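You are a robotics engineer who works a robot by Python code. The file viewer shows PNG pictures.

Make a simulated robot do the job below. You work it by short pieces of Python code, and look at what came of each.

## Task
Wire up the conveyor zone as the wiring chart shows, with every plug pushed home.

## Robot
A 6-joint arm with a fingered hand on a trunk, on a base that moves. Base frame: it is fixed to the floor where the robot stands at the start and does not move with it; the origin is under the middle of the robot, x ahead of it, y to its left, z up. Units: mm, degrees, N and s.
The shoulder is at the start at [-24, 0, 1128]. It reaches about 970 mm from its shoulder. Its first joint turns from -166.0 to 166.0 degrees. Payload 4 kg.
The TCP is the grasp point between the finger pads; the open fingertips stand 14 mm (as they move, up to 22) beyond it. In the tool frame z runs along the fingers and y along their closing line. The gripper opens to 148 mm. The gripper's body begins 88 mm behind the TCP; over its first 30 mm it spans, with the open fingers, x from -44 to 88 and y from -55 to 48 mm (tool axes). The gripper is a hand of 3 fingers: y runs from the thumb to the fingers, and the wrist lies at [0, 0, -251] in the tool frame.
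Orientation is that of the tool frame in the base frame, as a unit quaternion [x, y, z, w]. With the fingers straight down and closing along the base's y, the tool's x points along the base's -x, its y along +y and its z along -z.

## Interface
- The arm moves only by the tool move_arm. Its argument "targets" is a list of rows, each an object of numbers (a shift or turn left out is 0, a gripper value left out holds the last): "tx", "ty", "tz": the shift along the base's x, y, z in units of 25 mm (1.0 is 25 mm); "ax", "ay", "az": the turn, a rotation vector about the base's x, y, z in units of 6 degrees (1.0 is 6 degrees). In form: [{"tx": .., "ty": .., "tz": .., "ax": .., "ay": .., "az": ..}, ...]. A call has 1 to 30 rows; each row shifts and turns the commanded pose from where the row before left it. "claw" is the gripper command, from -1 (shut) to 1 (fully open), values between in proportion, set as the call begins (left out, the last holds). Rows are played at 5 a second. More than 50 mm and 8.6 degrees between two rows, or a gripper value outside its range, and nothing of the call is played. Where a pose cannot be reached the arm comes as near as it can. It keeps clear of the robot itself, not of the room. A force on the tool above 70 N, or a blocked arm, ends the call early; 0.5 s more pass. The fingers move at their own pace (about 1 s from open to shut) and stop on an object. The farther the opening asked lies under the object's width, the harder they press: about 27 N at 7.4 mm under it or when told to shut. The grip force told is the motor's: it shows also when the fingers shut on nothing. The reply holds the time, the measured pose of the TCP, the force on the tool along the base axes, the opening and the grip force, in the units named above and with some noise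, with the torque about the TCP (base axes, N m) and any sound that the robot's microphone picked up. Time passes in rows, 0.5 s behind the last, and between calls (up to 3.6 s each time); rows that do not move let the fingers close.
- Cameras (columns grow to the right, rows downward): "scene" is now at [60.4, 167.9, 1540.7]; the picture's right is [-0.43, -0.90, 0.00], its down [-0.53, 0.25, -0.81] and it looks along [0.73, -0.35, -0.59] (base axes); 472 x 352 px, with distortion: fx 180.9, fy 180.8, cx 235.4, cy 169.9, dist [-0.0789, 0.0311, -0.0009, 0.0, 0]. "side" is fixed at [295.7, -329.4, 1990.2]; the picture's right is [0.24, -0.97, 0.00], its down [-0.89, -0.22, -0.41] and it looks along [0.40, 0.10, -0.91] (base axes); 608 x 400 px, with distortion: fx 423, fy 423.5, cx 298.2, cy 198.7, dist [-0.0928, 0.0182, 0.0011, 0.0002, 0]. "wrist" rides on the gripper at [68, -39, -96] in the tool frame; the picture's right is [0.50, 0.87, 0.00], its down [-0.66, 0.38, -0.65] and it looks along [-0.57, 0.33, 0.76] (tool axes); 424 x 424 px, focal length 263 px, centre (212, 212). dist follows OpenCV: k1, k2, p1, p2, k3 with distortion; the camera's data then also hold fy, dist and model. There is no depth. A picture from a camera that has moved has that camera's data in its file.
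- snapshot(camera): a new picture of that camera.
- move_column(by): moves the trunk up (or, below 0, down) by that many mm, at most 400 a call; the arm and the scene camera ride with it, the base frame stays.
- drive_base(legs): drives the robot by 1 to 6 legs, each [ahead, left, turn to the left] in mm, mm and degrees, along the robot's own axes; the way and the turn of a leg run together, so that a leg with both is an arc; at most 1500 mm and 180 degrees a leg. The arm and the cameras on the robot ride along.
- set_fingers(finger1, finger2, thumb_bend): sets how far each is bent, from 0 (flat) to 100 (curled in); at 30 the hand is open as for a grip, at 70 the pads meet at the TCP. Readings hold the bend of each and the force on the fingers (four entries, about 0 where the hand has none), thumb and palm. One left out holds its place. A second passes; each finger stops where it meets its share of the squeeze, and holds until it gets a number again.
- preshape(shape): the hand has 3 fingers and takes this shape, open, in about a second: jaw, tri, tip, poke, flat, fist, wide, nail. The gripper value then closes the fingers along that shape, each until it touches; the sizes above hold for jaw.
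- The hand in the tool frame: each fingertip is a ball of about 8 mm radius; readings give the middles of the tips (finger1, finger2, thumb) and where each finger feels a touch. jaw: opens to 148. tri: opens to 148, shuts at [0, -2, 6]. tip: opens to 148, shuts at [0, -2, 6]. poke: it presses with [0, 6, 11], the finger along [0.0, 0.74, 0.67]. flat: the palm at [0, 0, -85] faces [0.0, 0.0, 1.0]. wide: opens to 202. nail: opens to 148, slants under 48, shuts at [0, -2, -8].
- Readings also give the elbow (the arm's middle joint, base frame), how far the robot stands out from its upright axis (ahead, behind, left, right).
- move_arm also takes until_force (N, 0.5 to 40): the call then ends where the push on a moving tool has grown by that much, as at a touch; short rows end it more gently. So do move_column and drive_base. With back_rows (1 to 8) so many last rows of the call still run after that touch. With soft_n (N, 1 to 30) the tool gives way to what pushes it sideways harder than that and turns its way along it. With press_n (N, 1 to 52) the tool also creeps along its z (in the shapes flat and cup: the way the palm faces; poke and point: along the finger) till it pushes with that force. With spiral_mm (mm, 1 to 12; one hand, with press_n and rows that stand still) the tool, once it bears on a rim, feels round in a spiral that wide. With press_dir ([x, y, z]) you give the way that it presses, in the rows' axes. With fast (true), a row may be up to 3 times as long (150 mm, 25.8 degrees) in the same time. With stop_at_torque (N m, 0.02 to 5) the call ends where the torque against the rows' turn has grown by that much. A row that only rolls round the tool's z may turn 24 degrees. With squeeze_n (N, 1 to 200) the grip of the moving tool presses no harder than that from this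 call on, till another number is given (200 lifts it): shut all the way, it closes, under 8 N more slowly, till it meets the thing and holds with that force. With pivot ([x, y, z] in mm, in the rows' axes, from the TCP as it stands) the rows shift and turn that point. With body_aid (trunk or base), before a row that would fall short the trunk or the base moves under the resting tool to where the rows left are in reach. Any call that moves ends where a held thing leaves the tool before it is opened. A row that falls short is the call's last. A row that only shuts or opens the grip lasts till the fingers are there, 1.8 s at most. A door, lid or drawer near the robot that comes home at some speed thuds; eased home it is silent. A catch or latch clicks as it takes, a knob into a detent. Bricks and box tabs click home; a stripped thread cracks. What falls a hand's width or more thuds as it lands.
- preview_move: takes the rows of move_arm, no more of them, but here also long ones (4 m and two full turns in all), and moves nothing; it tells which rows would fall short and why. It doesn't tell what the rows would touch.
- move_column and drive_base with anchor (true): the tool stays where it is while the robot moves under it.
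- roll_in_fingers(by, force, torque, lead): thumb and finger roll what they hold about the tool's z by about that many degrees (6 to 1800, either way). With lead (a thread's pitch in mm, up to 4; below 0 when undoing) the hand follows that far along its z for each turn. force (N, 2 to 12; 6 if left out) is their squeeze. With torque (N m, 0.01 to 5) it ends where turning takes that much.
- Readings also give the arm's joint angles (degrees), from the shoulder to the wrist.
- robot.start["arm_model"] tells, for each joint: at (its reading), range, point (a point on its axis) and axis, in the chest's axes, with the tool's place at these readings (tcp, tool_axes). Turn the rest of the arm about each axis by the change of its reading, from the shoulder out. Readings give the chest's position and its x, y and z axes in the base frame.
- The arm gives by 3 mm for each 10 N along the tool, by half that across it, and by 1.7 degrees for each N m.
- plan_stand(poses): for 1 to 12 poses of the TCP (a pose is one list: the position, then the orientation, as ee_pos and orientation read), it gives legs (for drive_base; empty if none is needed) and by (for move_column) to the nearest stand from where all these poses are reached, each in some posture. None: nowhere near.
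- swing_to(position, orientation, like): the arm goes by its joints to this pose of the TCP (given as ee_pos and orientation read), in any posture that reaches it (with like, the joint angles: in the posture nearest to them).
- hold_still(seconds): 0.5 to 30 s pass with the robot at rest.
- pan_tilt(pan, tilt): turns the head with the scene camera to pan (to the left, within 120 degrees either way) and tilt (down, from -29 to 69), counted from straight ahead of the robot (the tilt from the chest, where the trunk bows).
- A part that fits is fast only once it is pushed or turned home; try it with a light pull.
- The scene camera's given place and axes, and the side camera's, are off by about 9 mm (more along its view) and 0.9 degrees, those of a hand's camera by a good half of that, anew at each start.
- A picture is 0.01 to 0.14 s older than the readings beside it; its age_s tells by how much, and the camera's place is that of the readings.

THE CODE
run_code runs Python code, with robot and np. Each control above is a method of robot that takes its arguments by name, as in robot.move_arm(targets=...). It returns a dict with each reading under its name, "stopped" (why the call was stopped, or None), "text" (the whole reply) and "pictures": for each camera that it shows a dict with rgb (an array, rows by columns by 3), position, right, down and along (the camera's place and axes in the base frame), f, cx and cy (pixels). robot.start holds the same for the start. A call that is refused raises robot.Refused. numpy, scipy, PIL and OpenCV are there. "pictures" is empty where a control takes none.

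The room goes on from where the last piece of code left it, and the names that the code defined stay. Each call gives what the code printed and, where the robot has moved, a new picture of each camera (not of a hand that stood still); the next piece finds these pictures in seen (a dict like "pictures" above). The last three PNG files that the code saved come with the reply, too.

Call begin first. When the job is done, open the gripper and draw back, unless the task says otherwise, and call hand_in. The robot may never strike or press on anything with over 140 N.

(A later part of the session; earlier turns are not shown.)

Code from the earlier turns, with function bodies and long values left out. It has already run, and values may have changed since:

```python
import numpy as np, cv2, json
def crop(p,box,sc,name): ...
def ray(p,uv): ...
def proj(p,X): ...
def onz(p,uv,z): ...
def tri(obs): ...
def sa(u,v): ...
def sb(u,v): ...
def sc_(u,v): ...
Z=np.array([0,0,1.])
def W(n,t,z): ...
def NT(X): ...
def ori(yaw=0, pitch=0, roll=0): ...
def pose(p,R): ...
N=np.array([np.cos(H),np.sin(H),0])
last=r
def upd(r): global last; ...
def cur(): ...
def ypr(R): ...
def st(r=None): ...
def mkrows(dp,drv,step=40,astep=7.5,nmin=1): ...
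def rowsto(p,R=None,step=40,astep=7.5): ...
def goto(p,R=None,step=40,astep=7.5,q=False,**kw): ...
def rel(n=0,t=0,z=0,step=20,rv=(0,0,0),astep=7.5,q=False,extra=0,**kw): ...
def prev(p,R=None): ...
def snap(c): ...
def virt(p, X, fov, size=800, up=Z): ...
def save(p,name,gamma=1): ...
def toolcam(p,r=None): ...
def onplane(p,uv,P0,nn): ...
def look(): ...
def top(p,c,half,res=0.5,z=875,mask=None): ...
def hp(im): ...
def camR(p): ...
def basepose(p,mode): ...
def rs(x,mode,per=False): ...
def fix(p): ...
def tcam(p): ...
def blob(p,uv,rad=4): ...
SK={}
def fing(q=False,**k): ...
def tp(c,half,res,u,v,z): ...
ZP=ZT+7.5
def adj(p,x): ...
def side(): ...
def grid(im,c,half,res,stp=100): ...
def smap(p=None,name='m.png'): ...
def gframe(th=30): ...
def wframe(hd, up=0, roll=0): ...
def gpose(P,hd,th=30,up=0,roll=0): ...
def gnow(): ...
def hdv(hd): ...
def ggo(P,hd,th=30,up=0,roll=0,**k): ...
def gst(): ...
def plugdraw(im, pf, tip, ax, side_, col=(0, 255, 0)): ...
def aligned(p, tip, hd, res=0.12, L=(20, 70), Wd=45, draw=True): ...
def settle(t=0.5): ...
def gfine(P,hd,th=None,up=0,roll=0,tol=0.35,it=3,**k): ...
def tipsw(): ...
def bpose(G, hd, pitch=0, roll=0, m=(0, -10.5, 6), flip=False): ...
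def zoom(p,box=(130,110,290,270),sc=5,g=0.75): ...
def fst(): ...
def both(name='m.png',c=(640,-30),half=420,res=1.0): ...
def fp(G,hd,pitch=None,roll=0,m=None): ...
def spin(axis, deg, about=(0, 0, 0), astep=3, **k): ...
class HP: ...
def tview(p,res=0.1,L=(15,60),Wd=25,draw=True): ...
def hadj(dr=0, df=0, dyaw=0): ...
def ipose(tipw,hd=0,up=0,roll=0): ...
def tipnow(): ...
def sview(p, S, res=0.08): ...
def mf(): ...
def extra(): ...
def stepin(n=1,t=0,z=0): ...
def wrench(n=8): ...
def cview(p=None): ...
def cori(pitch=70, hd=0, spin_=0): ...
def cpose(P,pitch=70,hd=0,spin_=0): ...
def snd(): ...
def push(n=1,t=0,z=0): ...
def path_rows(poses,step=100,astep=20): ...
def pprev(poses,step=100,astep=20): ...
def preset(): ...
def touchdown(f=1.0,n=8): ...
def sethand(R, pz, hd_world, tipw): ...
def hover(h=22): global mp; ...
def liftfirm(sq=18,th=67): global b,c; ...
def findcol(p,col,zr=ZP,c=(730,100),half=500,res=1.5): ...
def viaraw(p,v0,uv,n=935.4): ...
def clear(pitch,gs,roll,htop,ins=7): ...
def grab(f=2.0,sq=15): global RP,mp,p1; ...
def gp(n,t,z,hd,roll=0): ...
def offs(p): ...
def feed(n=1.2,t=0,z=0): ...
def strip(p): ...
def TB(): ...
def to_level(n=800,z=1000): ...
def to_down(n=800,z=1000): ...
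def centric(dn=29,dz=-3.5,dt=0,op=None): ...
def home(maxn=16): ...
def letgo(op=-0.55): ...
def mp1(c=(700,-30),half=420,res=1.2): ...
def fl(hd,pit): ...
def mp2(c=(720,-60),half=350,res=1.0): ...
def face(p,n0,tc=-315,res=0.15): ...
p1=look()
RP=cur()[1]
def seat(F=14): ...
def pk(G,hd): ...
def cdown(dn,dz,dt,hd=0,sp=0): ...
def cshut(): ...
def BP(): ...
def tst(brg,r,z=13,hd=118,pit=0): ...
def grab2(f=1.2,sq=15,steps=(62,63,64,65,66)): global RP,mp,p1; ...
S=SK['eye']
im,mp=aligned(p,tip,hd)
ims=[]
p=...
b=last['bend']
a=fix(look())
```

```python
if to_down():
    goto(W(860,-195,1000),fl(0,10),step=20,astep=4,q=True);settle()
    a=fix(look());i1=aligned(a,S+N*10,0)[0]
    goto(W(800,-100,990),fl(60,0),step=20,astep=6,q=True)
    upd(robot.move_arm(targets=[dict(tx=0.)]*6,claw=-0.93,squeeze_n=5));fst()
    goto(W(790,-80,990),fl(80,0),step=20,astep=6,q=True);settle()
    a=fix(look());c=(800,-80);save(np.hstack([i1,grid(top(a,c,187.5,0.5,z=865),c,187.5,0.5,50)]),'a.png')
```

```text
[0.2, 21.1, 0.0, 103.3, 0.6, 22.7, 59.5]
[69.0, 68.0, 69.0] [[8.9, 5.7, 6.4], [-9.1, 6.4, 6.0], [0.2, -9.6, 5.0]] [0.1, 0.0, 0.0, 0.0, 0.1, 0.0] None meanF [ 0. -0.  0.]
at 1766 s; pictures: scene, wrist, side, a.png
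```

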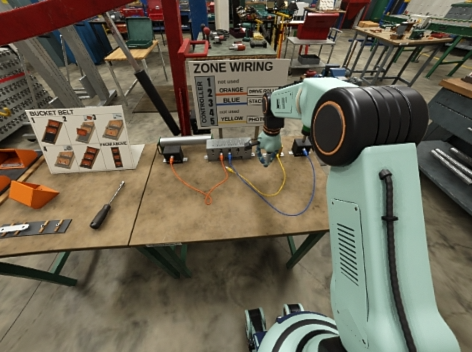

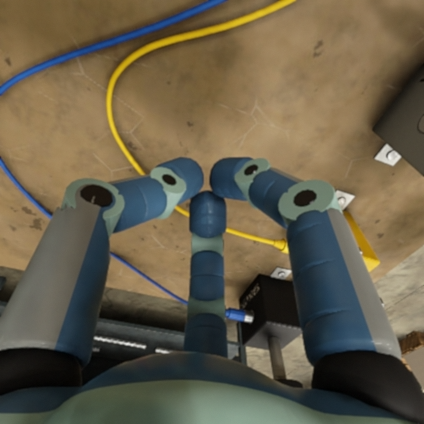

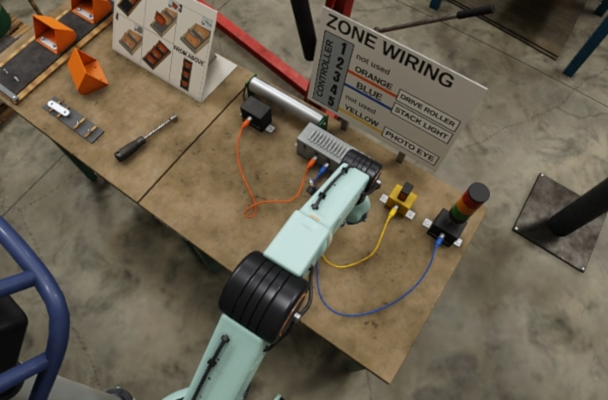

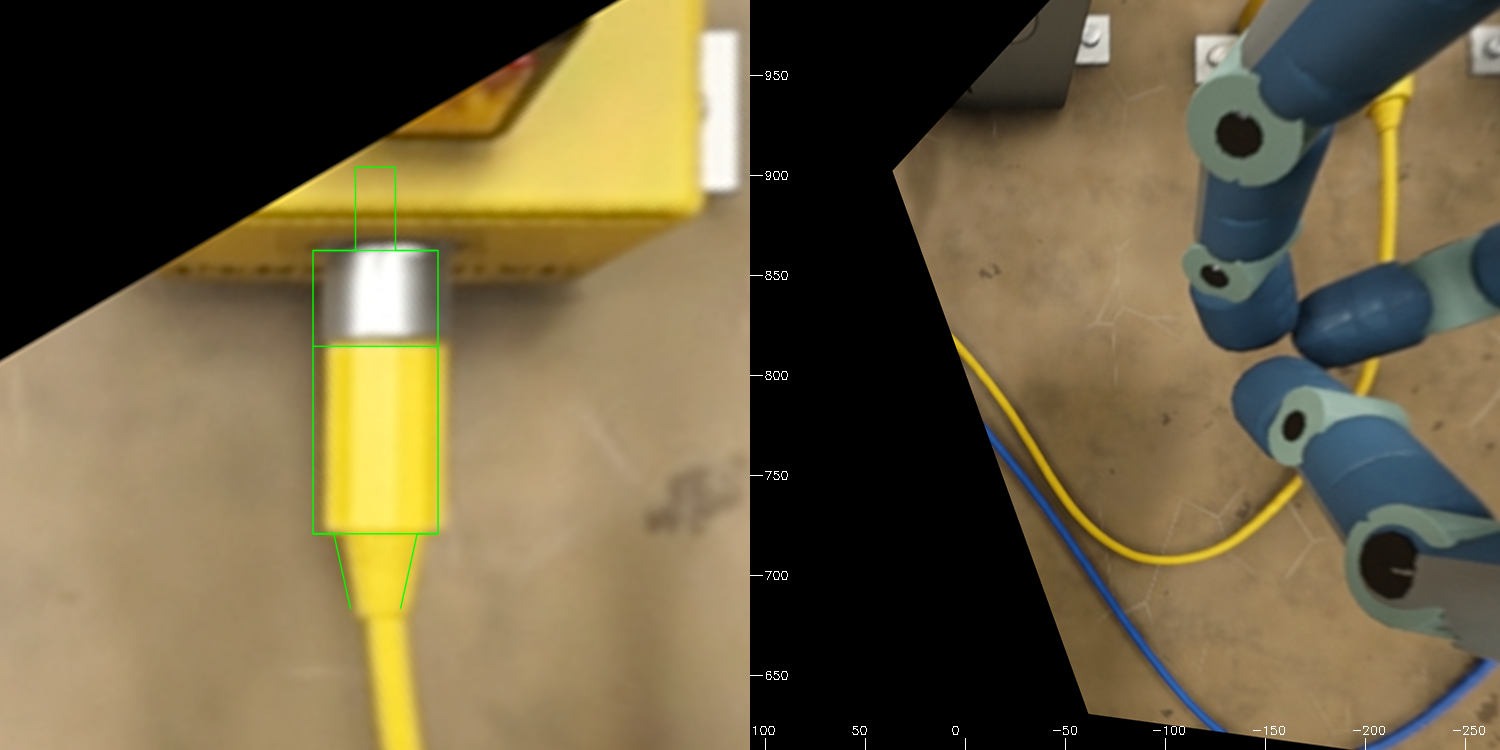

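```python
goto(W(805,-120,890),fl(80,0),step=12,q=True)
rel(z=-18,step=1.5,until_force=2.5);rel(z=1.5,step=1,q=True);settle();print(mf(),tipsw())
def mp3():
    c=(790,-80);return grid(top(snap('scene'),c,250,0.9,z=ZP),c,250,0.9)[90:480]
ims=[mp3()]
for dn,dt in[(-25,-60),(-15,-35),(-10,-30)]:
    r=rel(n=dn,t=dt,step=5,until_force=3);ims.append(mp3())
    if r['stopped']:break
save(np.vstack([np.hstack(ims[:2]),np.hstack((ims+ims)[2:4])]),'m.png')
```

```text
t 1771.8 ntz [ 805.6 -120.6  876.1] ypr [-99.9   0.2   0.1] F [-0.3  0.7  0.3] Tq [ 11.  26. -10.] w 4.0 gf 0.1 stop stopped in row 12: the force on the tool changed by as much as was asked; the commanded pose now lies on the row's line, as far along as the tool got {'touch': [None, None, [1.6, -12.1, 16.1]]}
[-0.1  0.1 -0.1] [[ 812.6 -111.1  870.7]
 [ 810.2 -128.9  871.1]
 [ 796.1 -117.   872.1]]
t 1776.1 ntz [ 782.  -180.5  876.9] ypr [-99.9   0.1   0.1] F [1.2 0.4 0. ] Tq [-7. 19.  0.] w 3.6 gf 0.0 stop None {}
t 1778.8 ntz [ 766.5 -215.3  876.4] ypr [-99.9   0.1   0.1] F [ 1.7 -0.1  0.2] Tq [11. 26. 10.] w 4.4 gf 0.0 stop None {}
t 1781.4 ntz [ 756.7 -243.1  877.3] ypr [-99.9   0.    0.3] F [2.3 1.6 1. ] Tq [  5. -41.  20.] w 3.7 gf 0.0 stop None {}
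at 1782 s; pictures: scene, wrist, side, m.png
```

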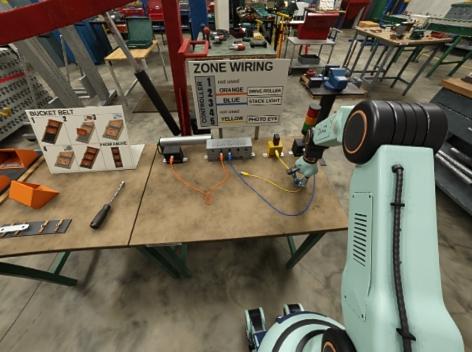

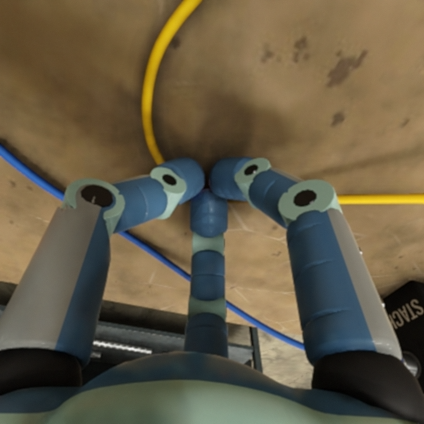

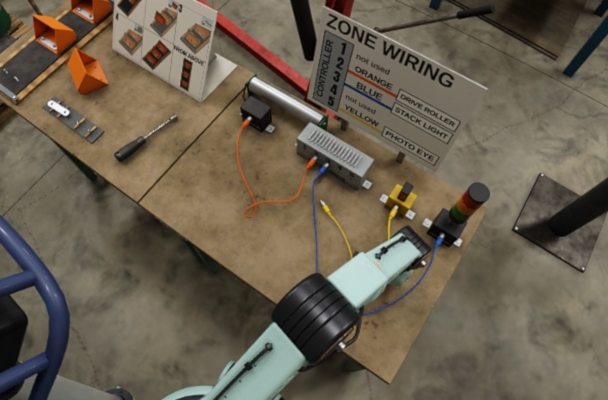

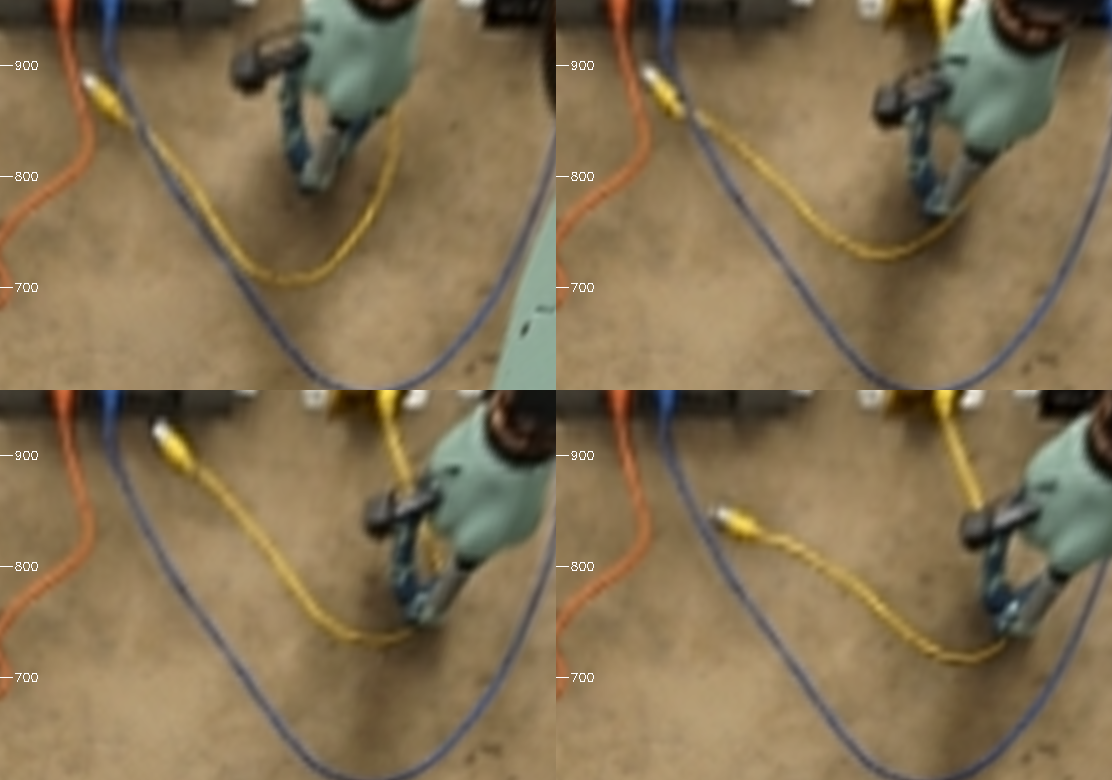

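```python
rel(n=8,t=10,z=2,step=4,q=True);rel(n=8,t=10,z=40,step=10,q=True)
goto(W(780,-130,1000),fl(50,0),step=20,astep=6,q=True);settle(1)
i0=mp3();settle(2);i1=mp3()
goto(W(790,-40,1000),fl(40,5),step=20,astep=6,q=True);settle()
a=fix(look());c=(830,-50);save(grid(top(a,c,150,0.4,z=ZP),c,150,0.4,50),'a.png');save(np.hstack([i0,i1]),'m.png')
```

```text
at 1792 s; pictures: scene, wrist, side, a.png, m.png
```

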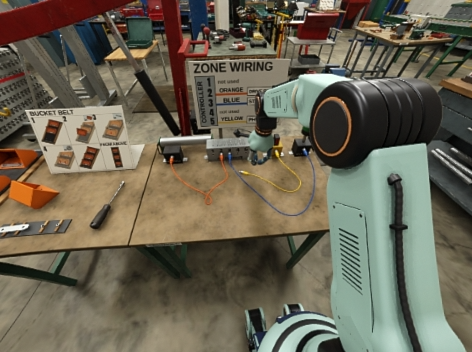

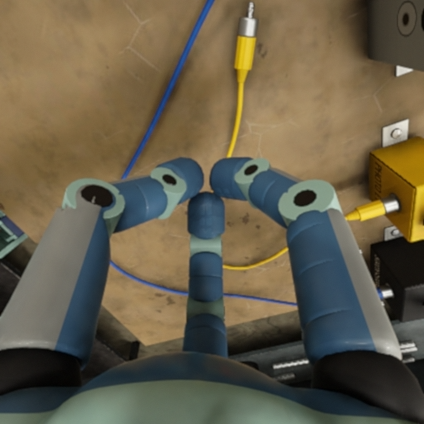

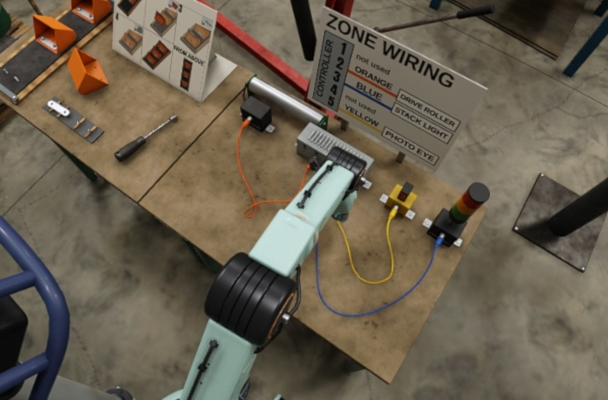

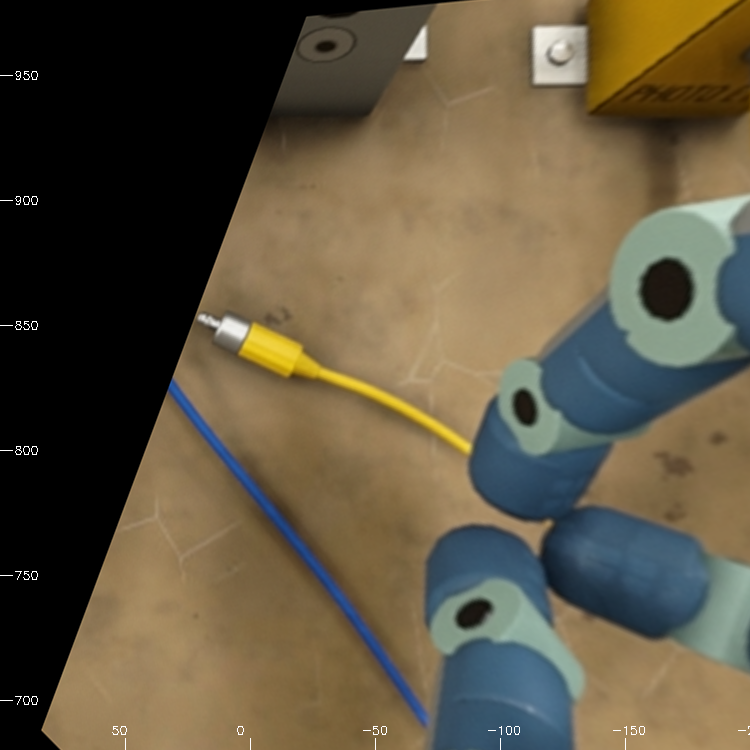

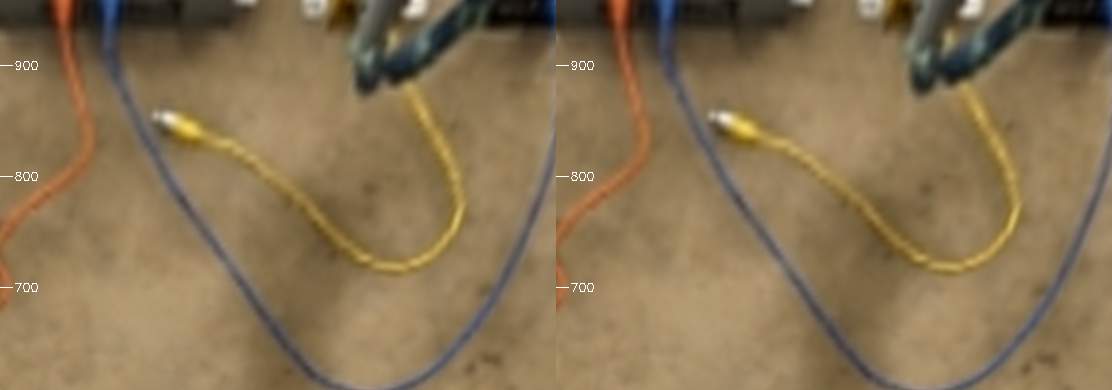

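```python
upd(robot.preshape(shape='jaw'));upd(robot.move_arm(targets=[dict(tx=0.)]*3,claw=-0.5));preset()
PIT=25;ROLL=4;GS=31.5;YO=5;hd=64;tip=W(853.5,21,ZP)
SK['5']=W(935.2,-19.6,910.7);S=SK['5']
pprev([pk(tip-hdv(hd)*GS+Z*60,hd),pk(tip-hdv(hd)*GS-Z*2,hd),pk(tip-hdv(hd)*GS+Z*15,hd),pk(W(865,-20,895),20),pk(W(912,-20,910),0)],40,8)
goto(*pk(tip-hdv(hd)*GS+Z*50,hd),step=15,astep=4,q=True);print(last['joint angles']);hover(18)
```

```text
{'finger1': 71, 'finger2': 71, 'thumb_bend': 60} [70.0, 70.0, 60.0] [[7.3, 4.1, 5.5], [-6.8, 3.5, 4.9], [-0.7, -26.1, 6.2]] d 31.2 [0.0, 0.0, 0.1, 0.1, 0.0, 0.0] 0.1
17 every row is in reach
[1.4, 45.5, 0.0, 71.1, 31.5, 54.6, 2.4]
[[855.4  -6.6 890.6]
 [850.7 -17.7 885.1]
 [826.1  -1.8 888.7]] [1.3, 48.1, 0.0, 71.4, 32.6, 52.0, 0.6] None
at 1804 s; pictures: scene, wrist, side, a.png
```

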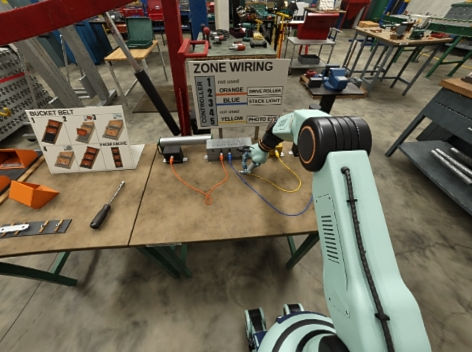

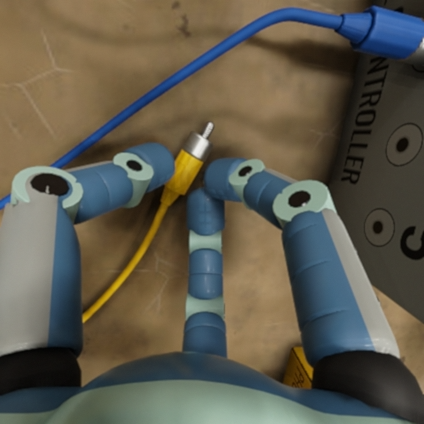

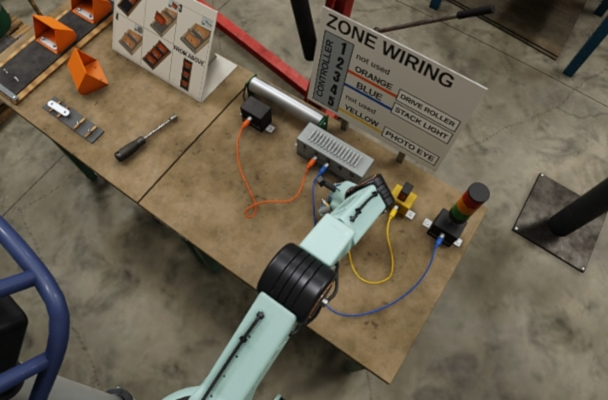

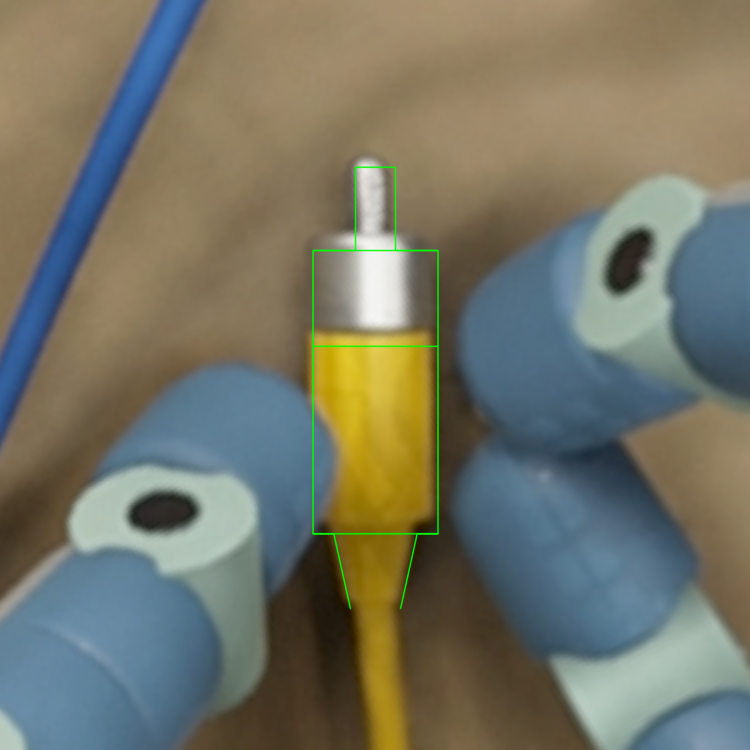

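```python
tip=mp(369,157);hd=64.6;GS=31;grab2(2.0,15,(62,64,65,66))
```

```text
[70.0, 71.0, 60.0] [[8.6, 2.8, 6.0], [-4.9, 3.1, 5.5], [-0.7, -26.1, 6.2]] [0.0, 5.2, 0.1, 0.0, 0.0, 0.1] [None, [-2.4, -0.1, 9.8], None] meanF [ 0.2 -0.3  2.4]
[[853.5  -3.8 872.9]
 [849.2 -15.4 867.5]
 [823.4  -1.4 870.7]]
[70.0, 71.0, 62.0] [[6.9, 4.1, 5.2], [-4.6, 3.5, 4.2], [0.1, -21.7, 4.7]] [0.0, 7.3, 0.0, 0.0, 3.6, 0.0] [None, [-3.2, -0.3, 5.7], [-1.0, -15.9, 6.0]] meanF [-0.2 -0.1  1.7]
[70.0, 71.0, 65.0] [[8.7, 4.8, 4.8], [-4.9, 3.5, 4.5], [-0.1, -20.0, 7.3]] [0.0, 9.2, 0.0, 0.0, 11.2, 0.0] [None, [-2.5, 0.5, 5.3], [-0.7, -16.7, 9.0]] meanF [-1.1  0.3  3.3]
[[856.4  -5.1 873.1]
 [850.5 -16.2 867.7]
 [830.4  -2.8 868.9]]
t 1816.5 ntz [848.5 -12.8 874.1] ypr [-110.4  -25.3   -4.2] F [-0.8  0.3  3.6] Tq [69. 70. 10.] w 11.0 gf 9.9 stop None {'touch': [None, [-2.9, 0.4, 4.8], [-1.2, -16.8, 9.2]]}
at 1816 s; pictures: scene, wrist, side, a.png
```

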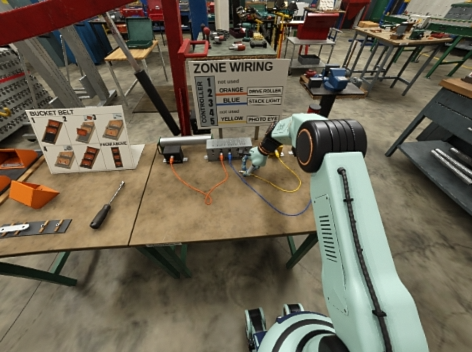

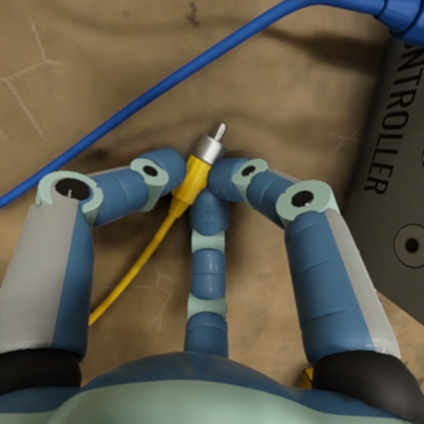

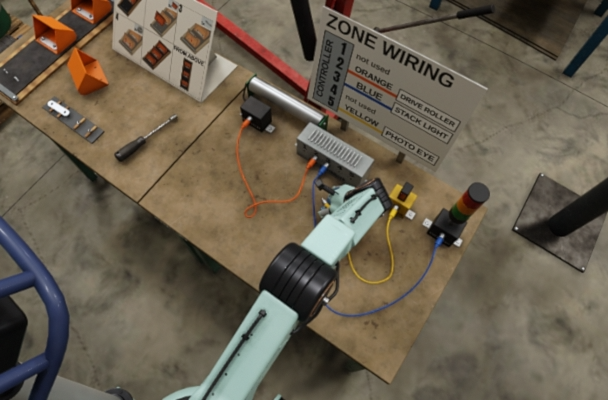

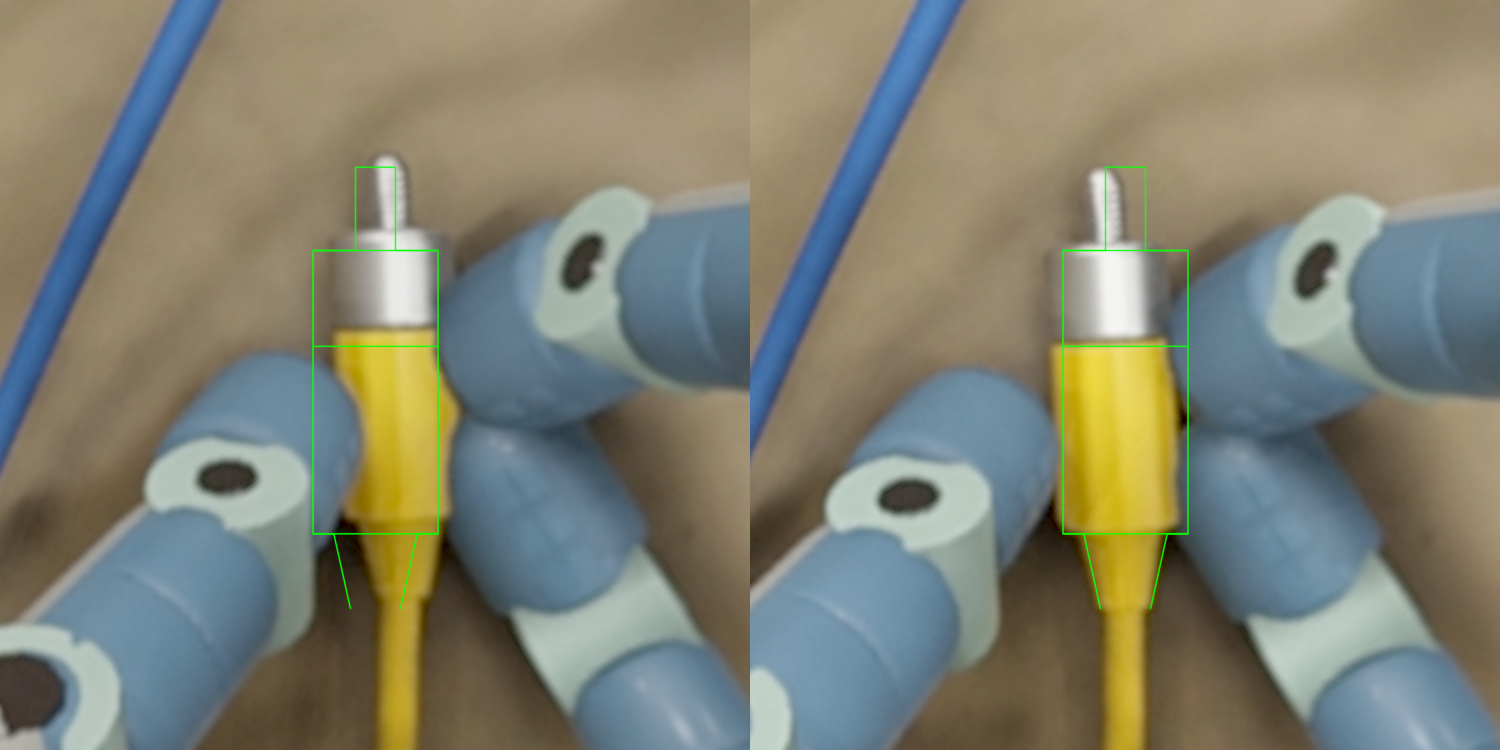

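```python
sethand(RP,p1['ee'],66.4,mp(387,154))
rel(z=1.2,step=1,q=True);settle();fst()
if last['finger forces'][4]<10: fing(finger1=72,finger2=72,thumb_bend=66,q=True);fst()
for dz in(3,4):
    rel(z=dz,step=1.5,q=True);settle();fst()
save(tview(look()),'a.png')
```

```text
[70.0, 71.0, 65.0] [[8.3, 5.8, 6.0], [-4.9, 3.5, 4.5], [-0.1, -20.0, 7.3]] [0.0, 9.5, 0.0, 0.1, 9.3, 0.0] [None, [-3.6, 1.5, 5.3], [-0.5, -13.3, 7.5]] meanF [-0.2  0.1  0.5]
[69.0, 71.0, 66.0] [[6.4, 5.8, 6.1], [-5.2, 5.0, 4.5], [0.0, -18.5, 7.4]] [0.0, 12.0, 0.0, 0.0, 13.4, 0.0] [None, [-4.2, 0.6, 5.6], [-1.2, -12.4, 8.3]] meanF [-0.8  0.   2.5]
[69.0, 70.0, 66.0] [[6.4, 5.8, 6.1], [-5.2, 5.0, 4.5], [0.0, -18.5, 7.4]] [0.0, 11.5, 0.0, 0.0, 12.2, 0.1] [None, [-4.2, 1.7, 6.2], [-1.2, -12.5, 7.9]] meanF [ 0.1  0.1 -0.5]
[69.0, 70.0, 66.0] [[6.4, 5.8, 6.1], [-5.2, 5.0, 4.5], [0.0, -18.5, 7.4]] [0.0, 11.6, 0.1, 0.0, 12.2, 0.1] [None, [-4.0, 1.4, 5.8], [-1.0, -13.4, 7.7]] meanF [-0.1 -0.3 -0.3]
at 1822 s; pictures: scene, wrist, side, a.png
```

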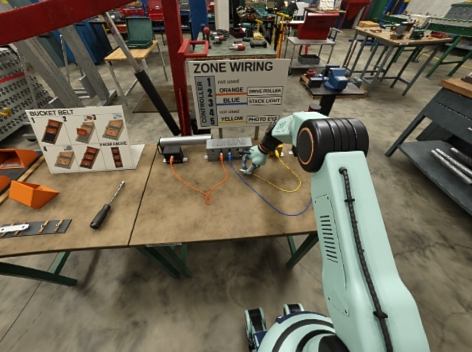

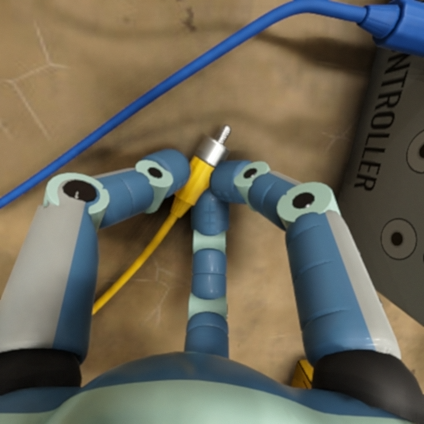

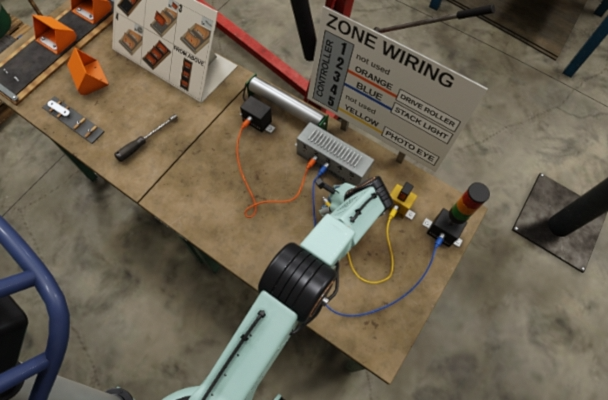

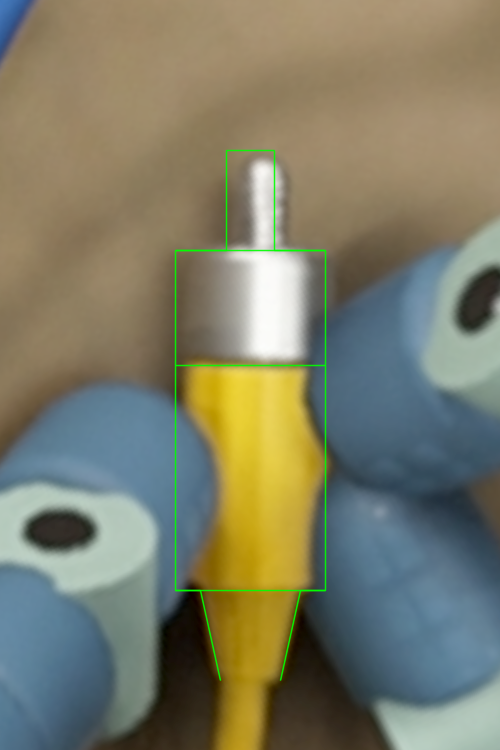

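```python
hadj(1.1,-0.4,1.3)
goto(*ipose(W(885,-15,890),25,0,0),step=5,astep=2.5,q=True);fst()
goto(*ipose(S-N*14+Z*1,0,0,4),step=5,astep=2,until_force=3,q=True);settle();fst()
p=look();print(offs(p),last['joint angles']);save(np.hstack([sview(p,S),tview(p)]),'a.png')
```

```text
[69.0, 70.0, 66.0] [[6.4, 5.8, 6.1], [-6.0, 5.1, 4.6], [0.0, -18.5, 7.4]] [0.1, 11.6, 0.0, 0.1, 12.1, 0.0] [None, [-3.7, 0.7, 5.8], [-1.2, -13.4, 7.7]] meanF None
[69.0, 70.0, 66.0] [[6.4, 5.8, 6.1], [-6.0, 5.1, 4.6], [0.0, -18.5, 7.4]] [0.0, 11.8, 0.1, 0.0, 12.0, 0.1] [None, [-3.9, 0.6, 6.7], [-0.6, -13.0, 7.8]] meanF [-0.  -0.  -0.1]
(array([-13.5,  -1.5,   0.6]), array([-12.8,  -1.5,  -0.5])) [-3.7, 40.1, 0.0, 84.2, 17.9, 23.0, 76.4]
at 1830 s; pictures: scene, wrist, side, a.png
```

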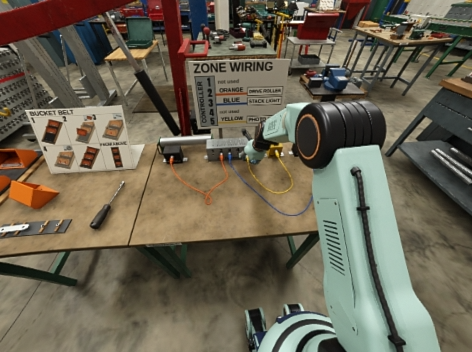

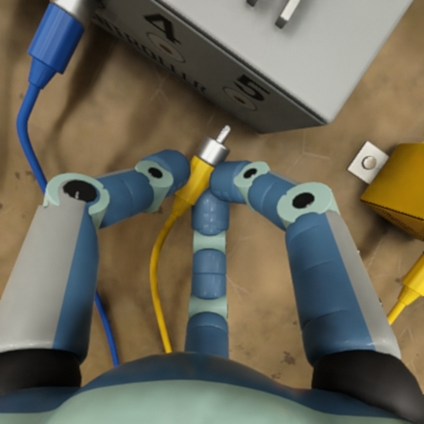

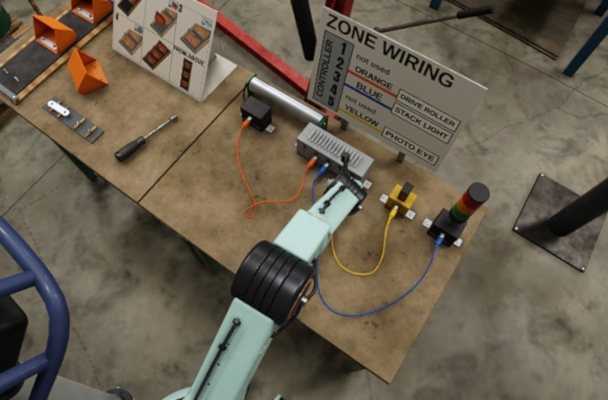

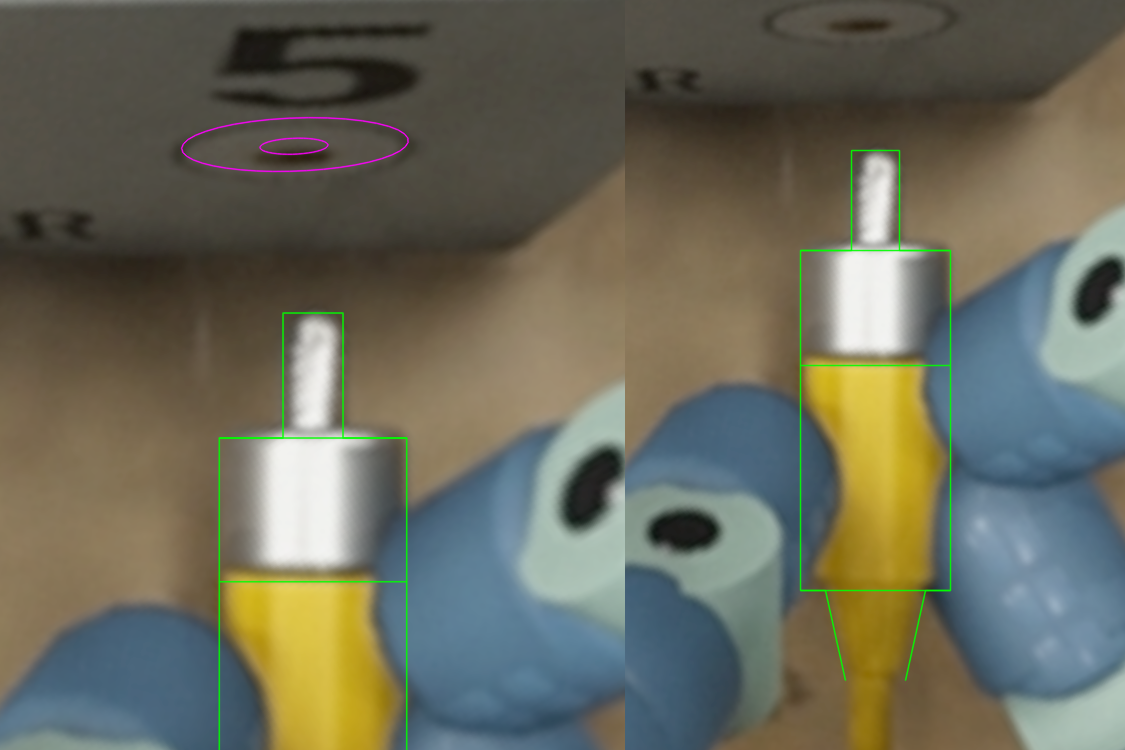

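```python
rel(n=8,t=1.5,z=1.2,step=2,until_force=3,q=True);settle()
p=look();print(offs(p));i0=sview(p,S)
ims=[]
p=feed(2.5);ims.append(strip(p))
for i in range(11):
    p=feed(1.2);ims.append(strip(p))
    if mf()[0]<-6.3 or np.hypot(*mf()[1:])>3 or snd():break
save(i0,'b.png');save(np.hstack(ims[-6:]),'a.png');fst()
```

```text
(array([-3.4, -0.7,  2. ]), array([-3.8,  1.2,  3.5]))
F [ 0.  -0.1 -0.1] off [-0.8 -1.3  1.5] ff [0.0, 11.7, 12.0] [None, [-4.3, 1.2, 6.2], [-0.9, -13.4, 8.8]] []
F [0.1 0.4 0.2] off [ 0.3 -0.5  2.1] ff [0.0, 11.7, 12.0] [None, [-5.0, 1.1, 6.0], [-1.0, -13.0, 8.1]] []
F [-1.1  0.3 -0.6] off [-0.2 -0.6  3.1] ff [0.0, 12.1, 11.8] [None, [-4.2, 2.9, 5.8], [-1.1, -13.6, 8.0]] []
F [-2.1  0.3 -0.3] off [1.2 0.3 3.1] ff [0.0, 11.9, 11.8] [None, [-4.5, 1.6, 6.3], [-0.9, -13.0, 8.2]] []
F [-3.7  0.2 -0.2] off [ 3.  -0.2  1.9] ff [0.0, 11.7, 12.0] [None, [-3.7, 2.2, 6.4], [-0.9, -13.0, 8.4]] []
F [-4.6  0.3 -0.5] off [2.3 0.1 2.9] ff [0.0, 12.1, 11.9] [None, [-3.6, 2.0, 7.0], [-1.0, -13.0, 7.8]] []
F [-6.2  0.5  0.1] off [3.4 0.3 2.7] ff [0.1, 11.6, 12.2] [None, [-4.8, 1.7, 5.6], [-0.3, -13.3, 7.6]] []
F [-7.2  0.6  0.3] off [3.9 0.4 2.3] ff [0.0, 11.5, 12.5] [None, [-5.4, 1.2, 6.4], [-0.7, -13.1, 7.5]] []
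[70.0, 70.0, 66.0] [[5.6, 6.0, 5.3], [-5.6, 5.6, 5.6], [0.0, -18.5, 7.4]] [0.0, 11.5, 0.0, 0.0, 12.5, 0.1] [None, [-5.4, 1.2, 6.4], [-0.7, -13.1, 7.5]] meanF [-7.2  0.6  0.3]
at 1845 s; pictures: scene, wrist, side, b.png, a.png
```

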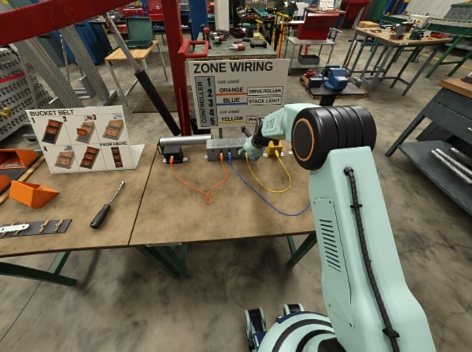

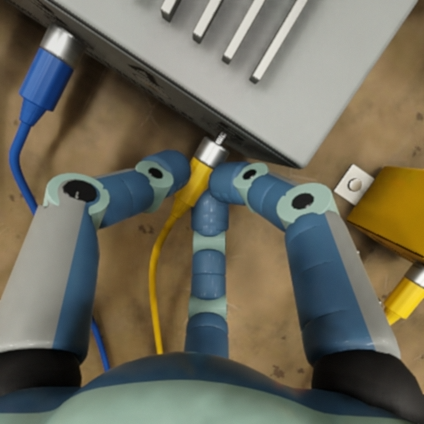

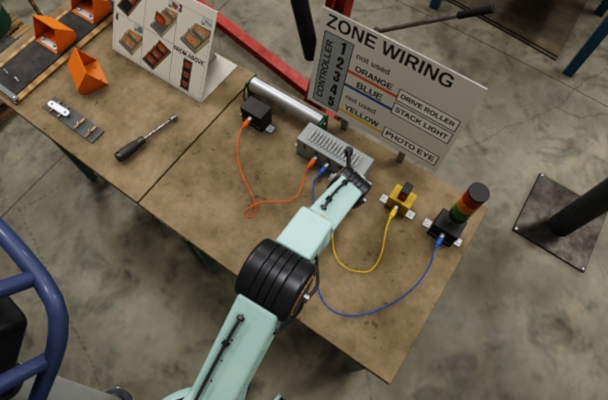

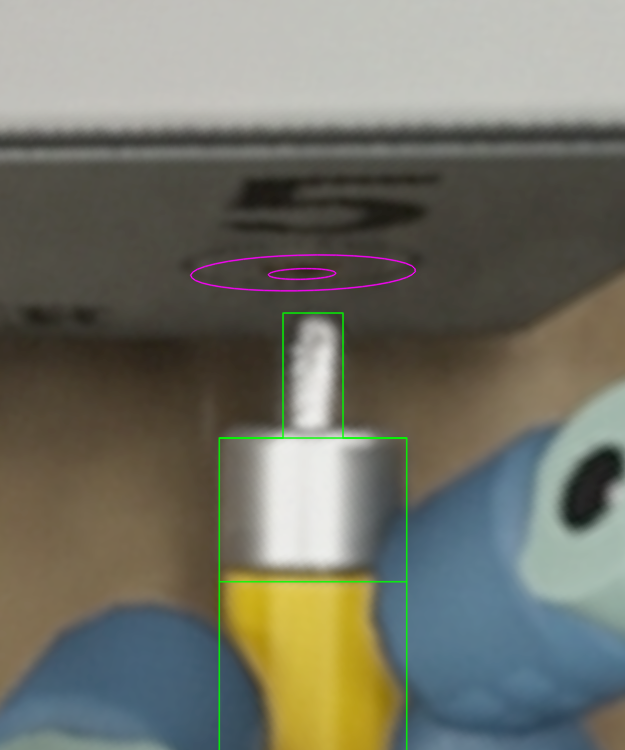

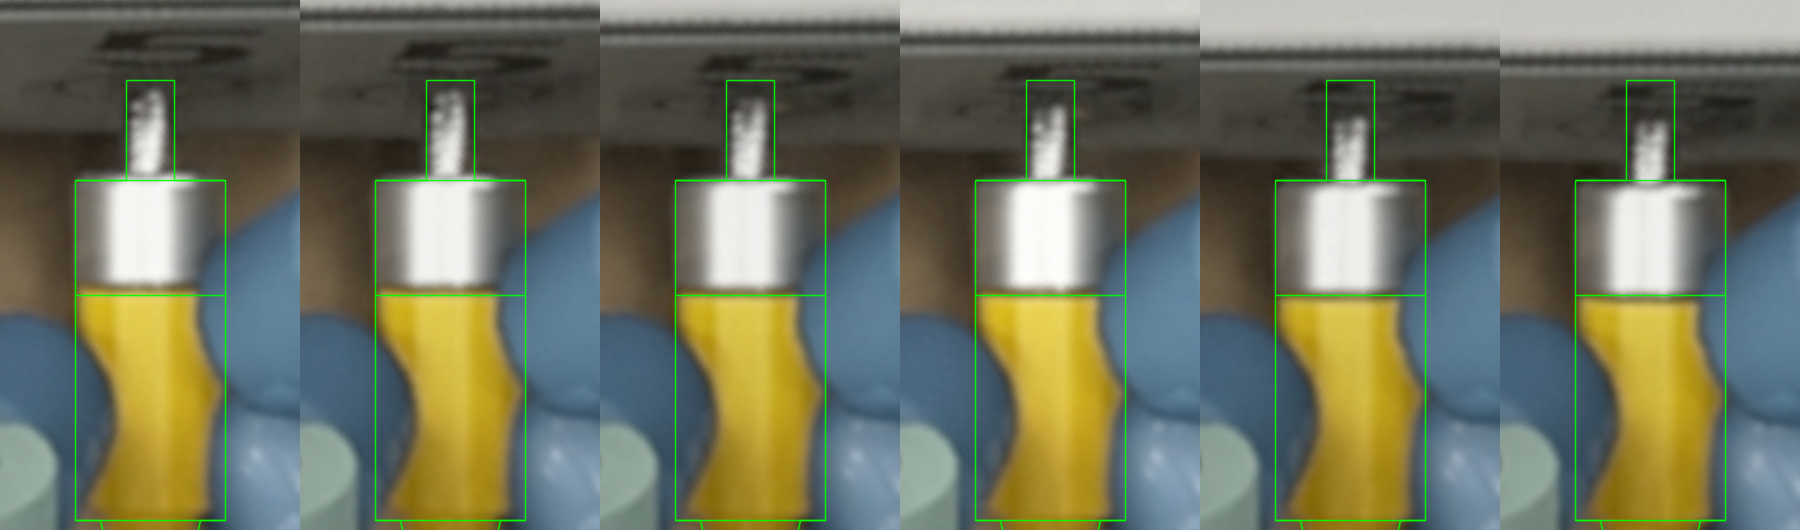

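```python
for i in range(3):
    p=feed(-1.5)
    if mf()[0]>-2.5:break
b=last['bend'];fing(finger1=b[0]-0.5,finger2=b[1]-1,thumb_bend=60.5);fst()
rel(n=-3,t=-1,z=5,step=1.5,q=True);rel(n=-6,z=16,step=3,until_force=4,q=True);rel(n=-25,z=10,step=8,q=True);settle()
a=fix(look());save(aligned(a,S+N*4,0)[0],'a.png');st()
```

```text
F [-3.9  0.3  0.5] off [ 3.5 -0.3  2. ] ff [0.0, 11.3, 12.1] [None, [-5.7, 1.3, 5.9], [-0.8, -12.6, 8.1]] []
F [-0.9  1.1  0.4] off [ 4.7 -1.4  1.6] ff [0.0, 11.1, 12.4] [None, [-5.0, 1.1, 5.7], [-1.3, -13.9, 8.2]] []
{'finger1': 69.5, 'finger2': 69.0, 'thumb_bend': 60.5} [68.0, 69.0, 60.0] [[9.5, 5.3, 6.2], [-8.0, 6.8, 5.8], [0.6, -29.3, 6.5]] d 35.7 [0.3, 0.0, 0.1, 0.0, 0.1, 0.0] 0.1
[68.0, 69.0, 60.0] [[9.5, 5.3, 6.2], [-8.0, 6.8, 5.8], [0.6, -29.3, 6.5]] [0.3, 0.0, 0.1, 0.0, 0.1, 0.0] None meanF [-0.2 -1.  -0. ]
t 1854.7 ntz [871.  -26.6 947.1] ypr [-175.8  -25.8   -8. ] F [ 0.3  0.  -0.1] Tq [-17.  15.   0.] w 18.2 gf 0.0 stop None {}
at 1855 s; pictures: scene, wrist, side, a.png
```

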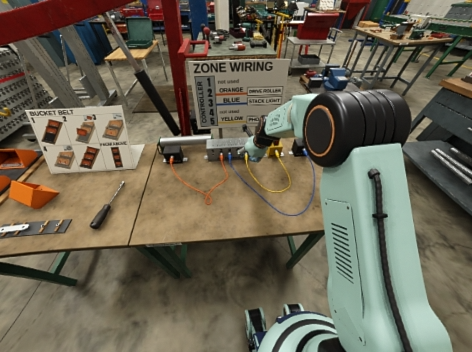

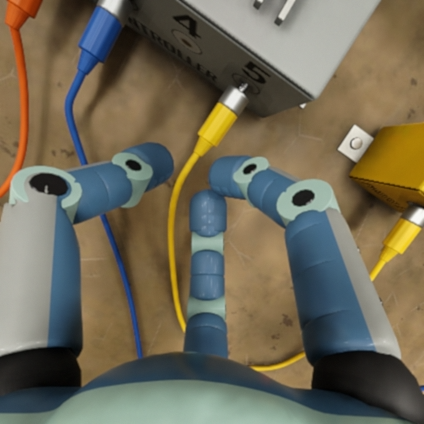

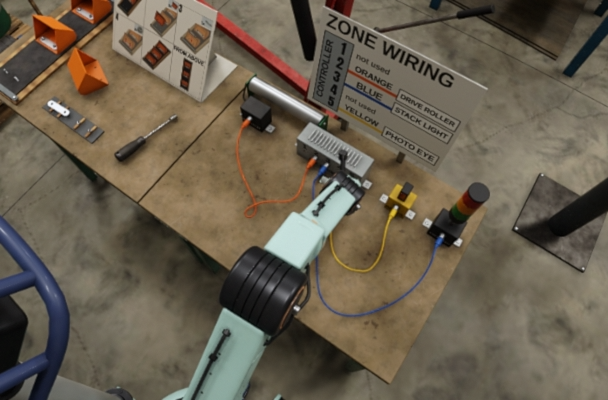

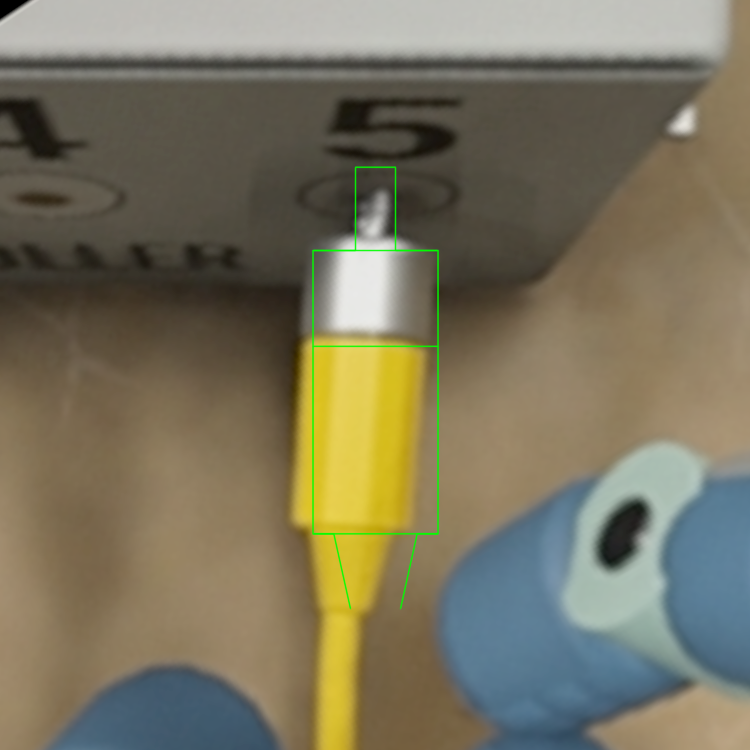

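```python
goto(W(780,-70,1000),fl(0,25),step=20,astep=4,q=True)
upd(robot.preshape(shape='tip'));upd(robot.move_arm(targets=[dict(tx=0.)]*5,claw=-0.55,squeeze_n=25));fst()
if to_level():
    goto(*cpose(S-N*75+Z*35),step=15,q=True);settle();print(last['joint angles'])
    cdown(31,-2.0,1.0)
```

```text
[61.0, 61.0, 61.0] [[21.0, 12.4, 6.5], [-21.7, 12.0, 5.9], [0.0, -24.6, 6.0]] [0.0, 0.1, 0.1, 0.0, 0.0, 0.1] None meanF [ 0.1 -0.1 -0.1]
[0.0, 25.8, 0.0, 130.9, 1.0, -54.1, 59.5]
[-11.4, 38.3, 0.0, 117.3, 13.8, -54.3, 54.2]
[61.0, 61.0, 61.0] [[21.0, 12.4, 6.5], [-21.7, 12.0, 5.9], [0.0, -24.6, 6.0]] [0.0, 0.0, 0.0, 0.1, 0.0, 0.1] None meanF [ 0.1 -0.1 -0.1]
[[913.  -18.2 930.2]
 [899.8 -39.1 895.4]
 [900.    3.4 896. ]]
at 1874 s; pictures: scene, wrist, side, a.png
```

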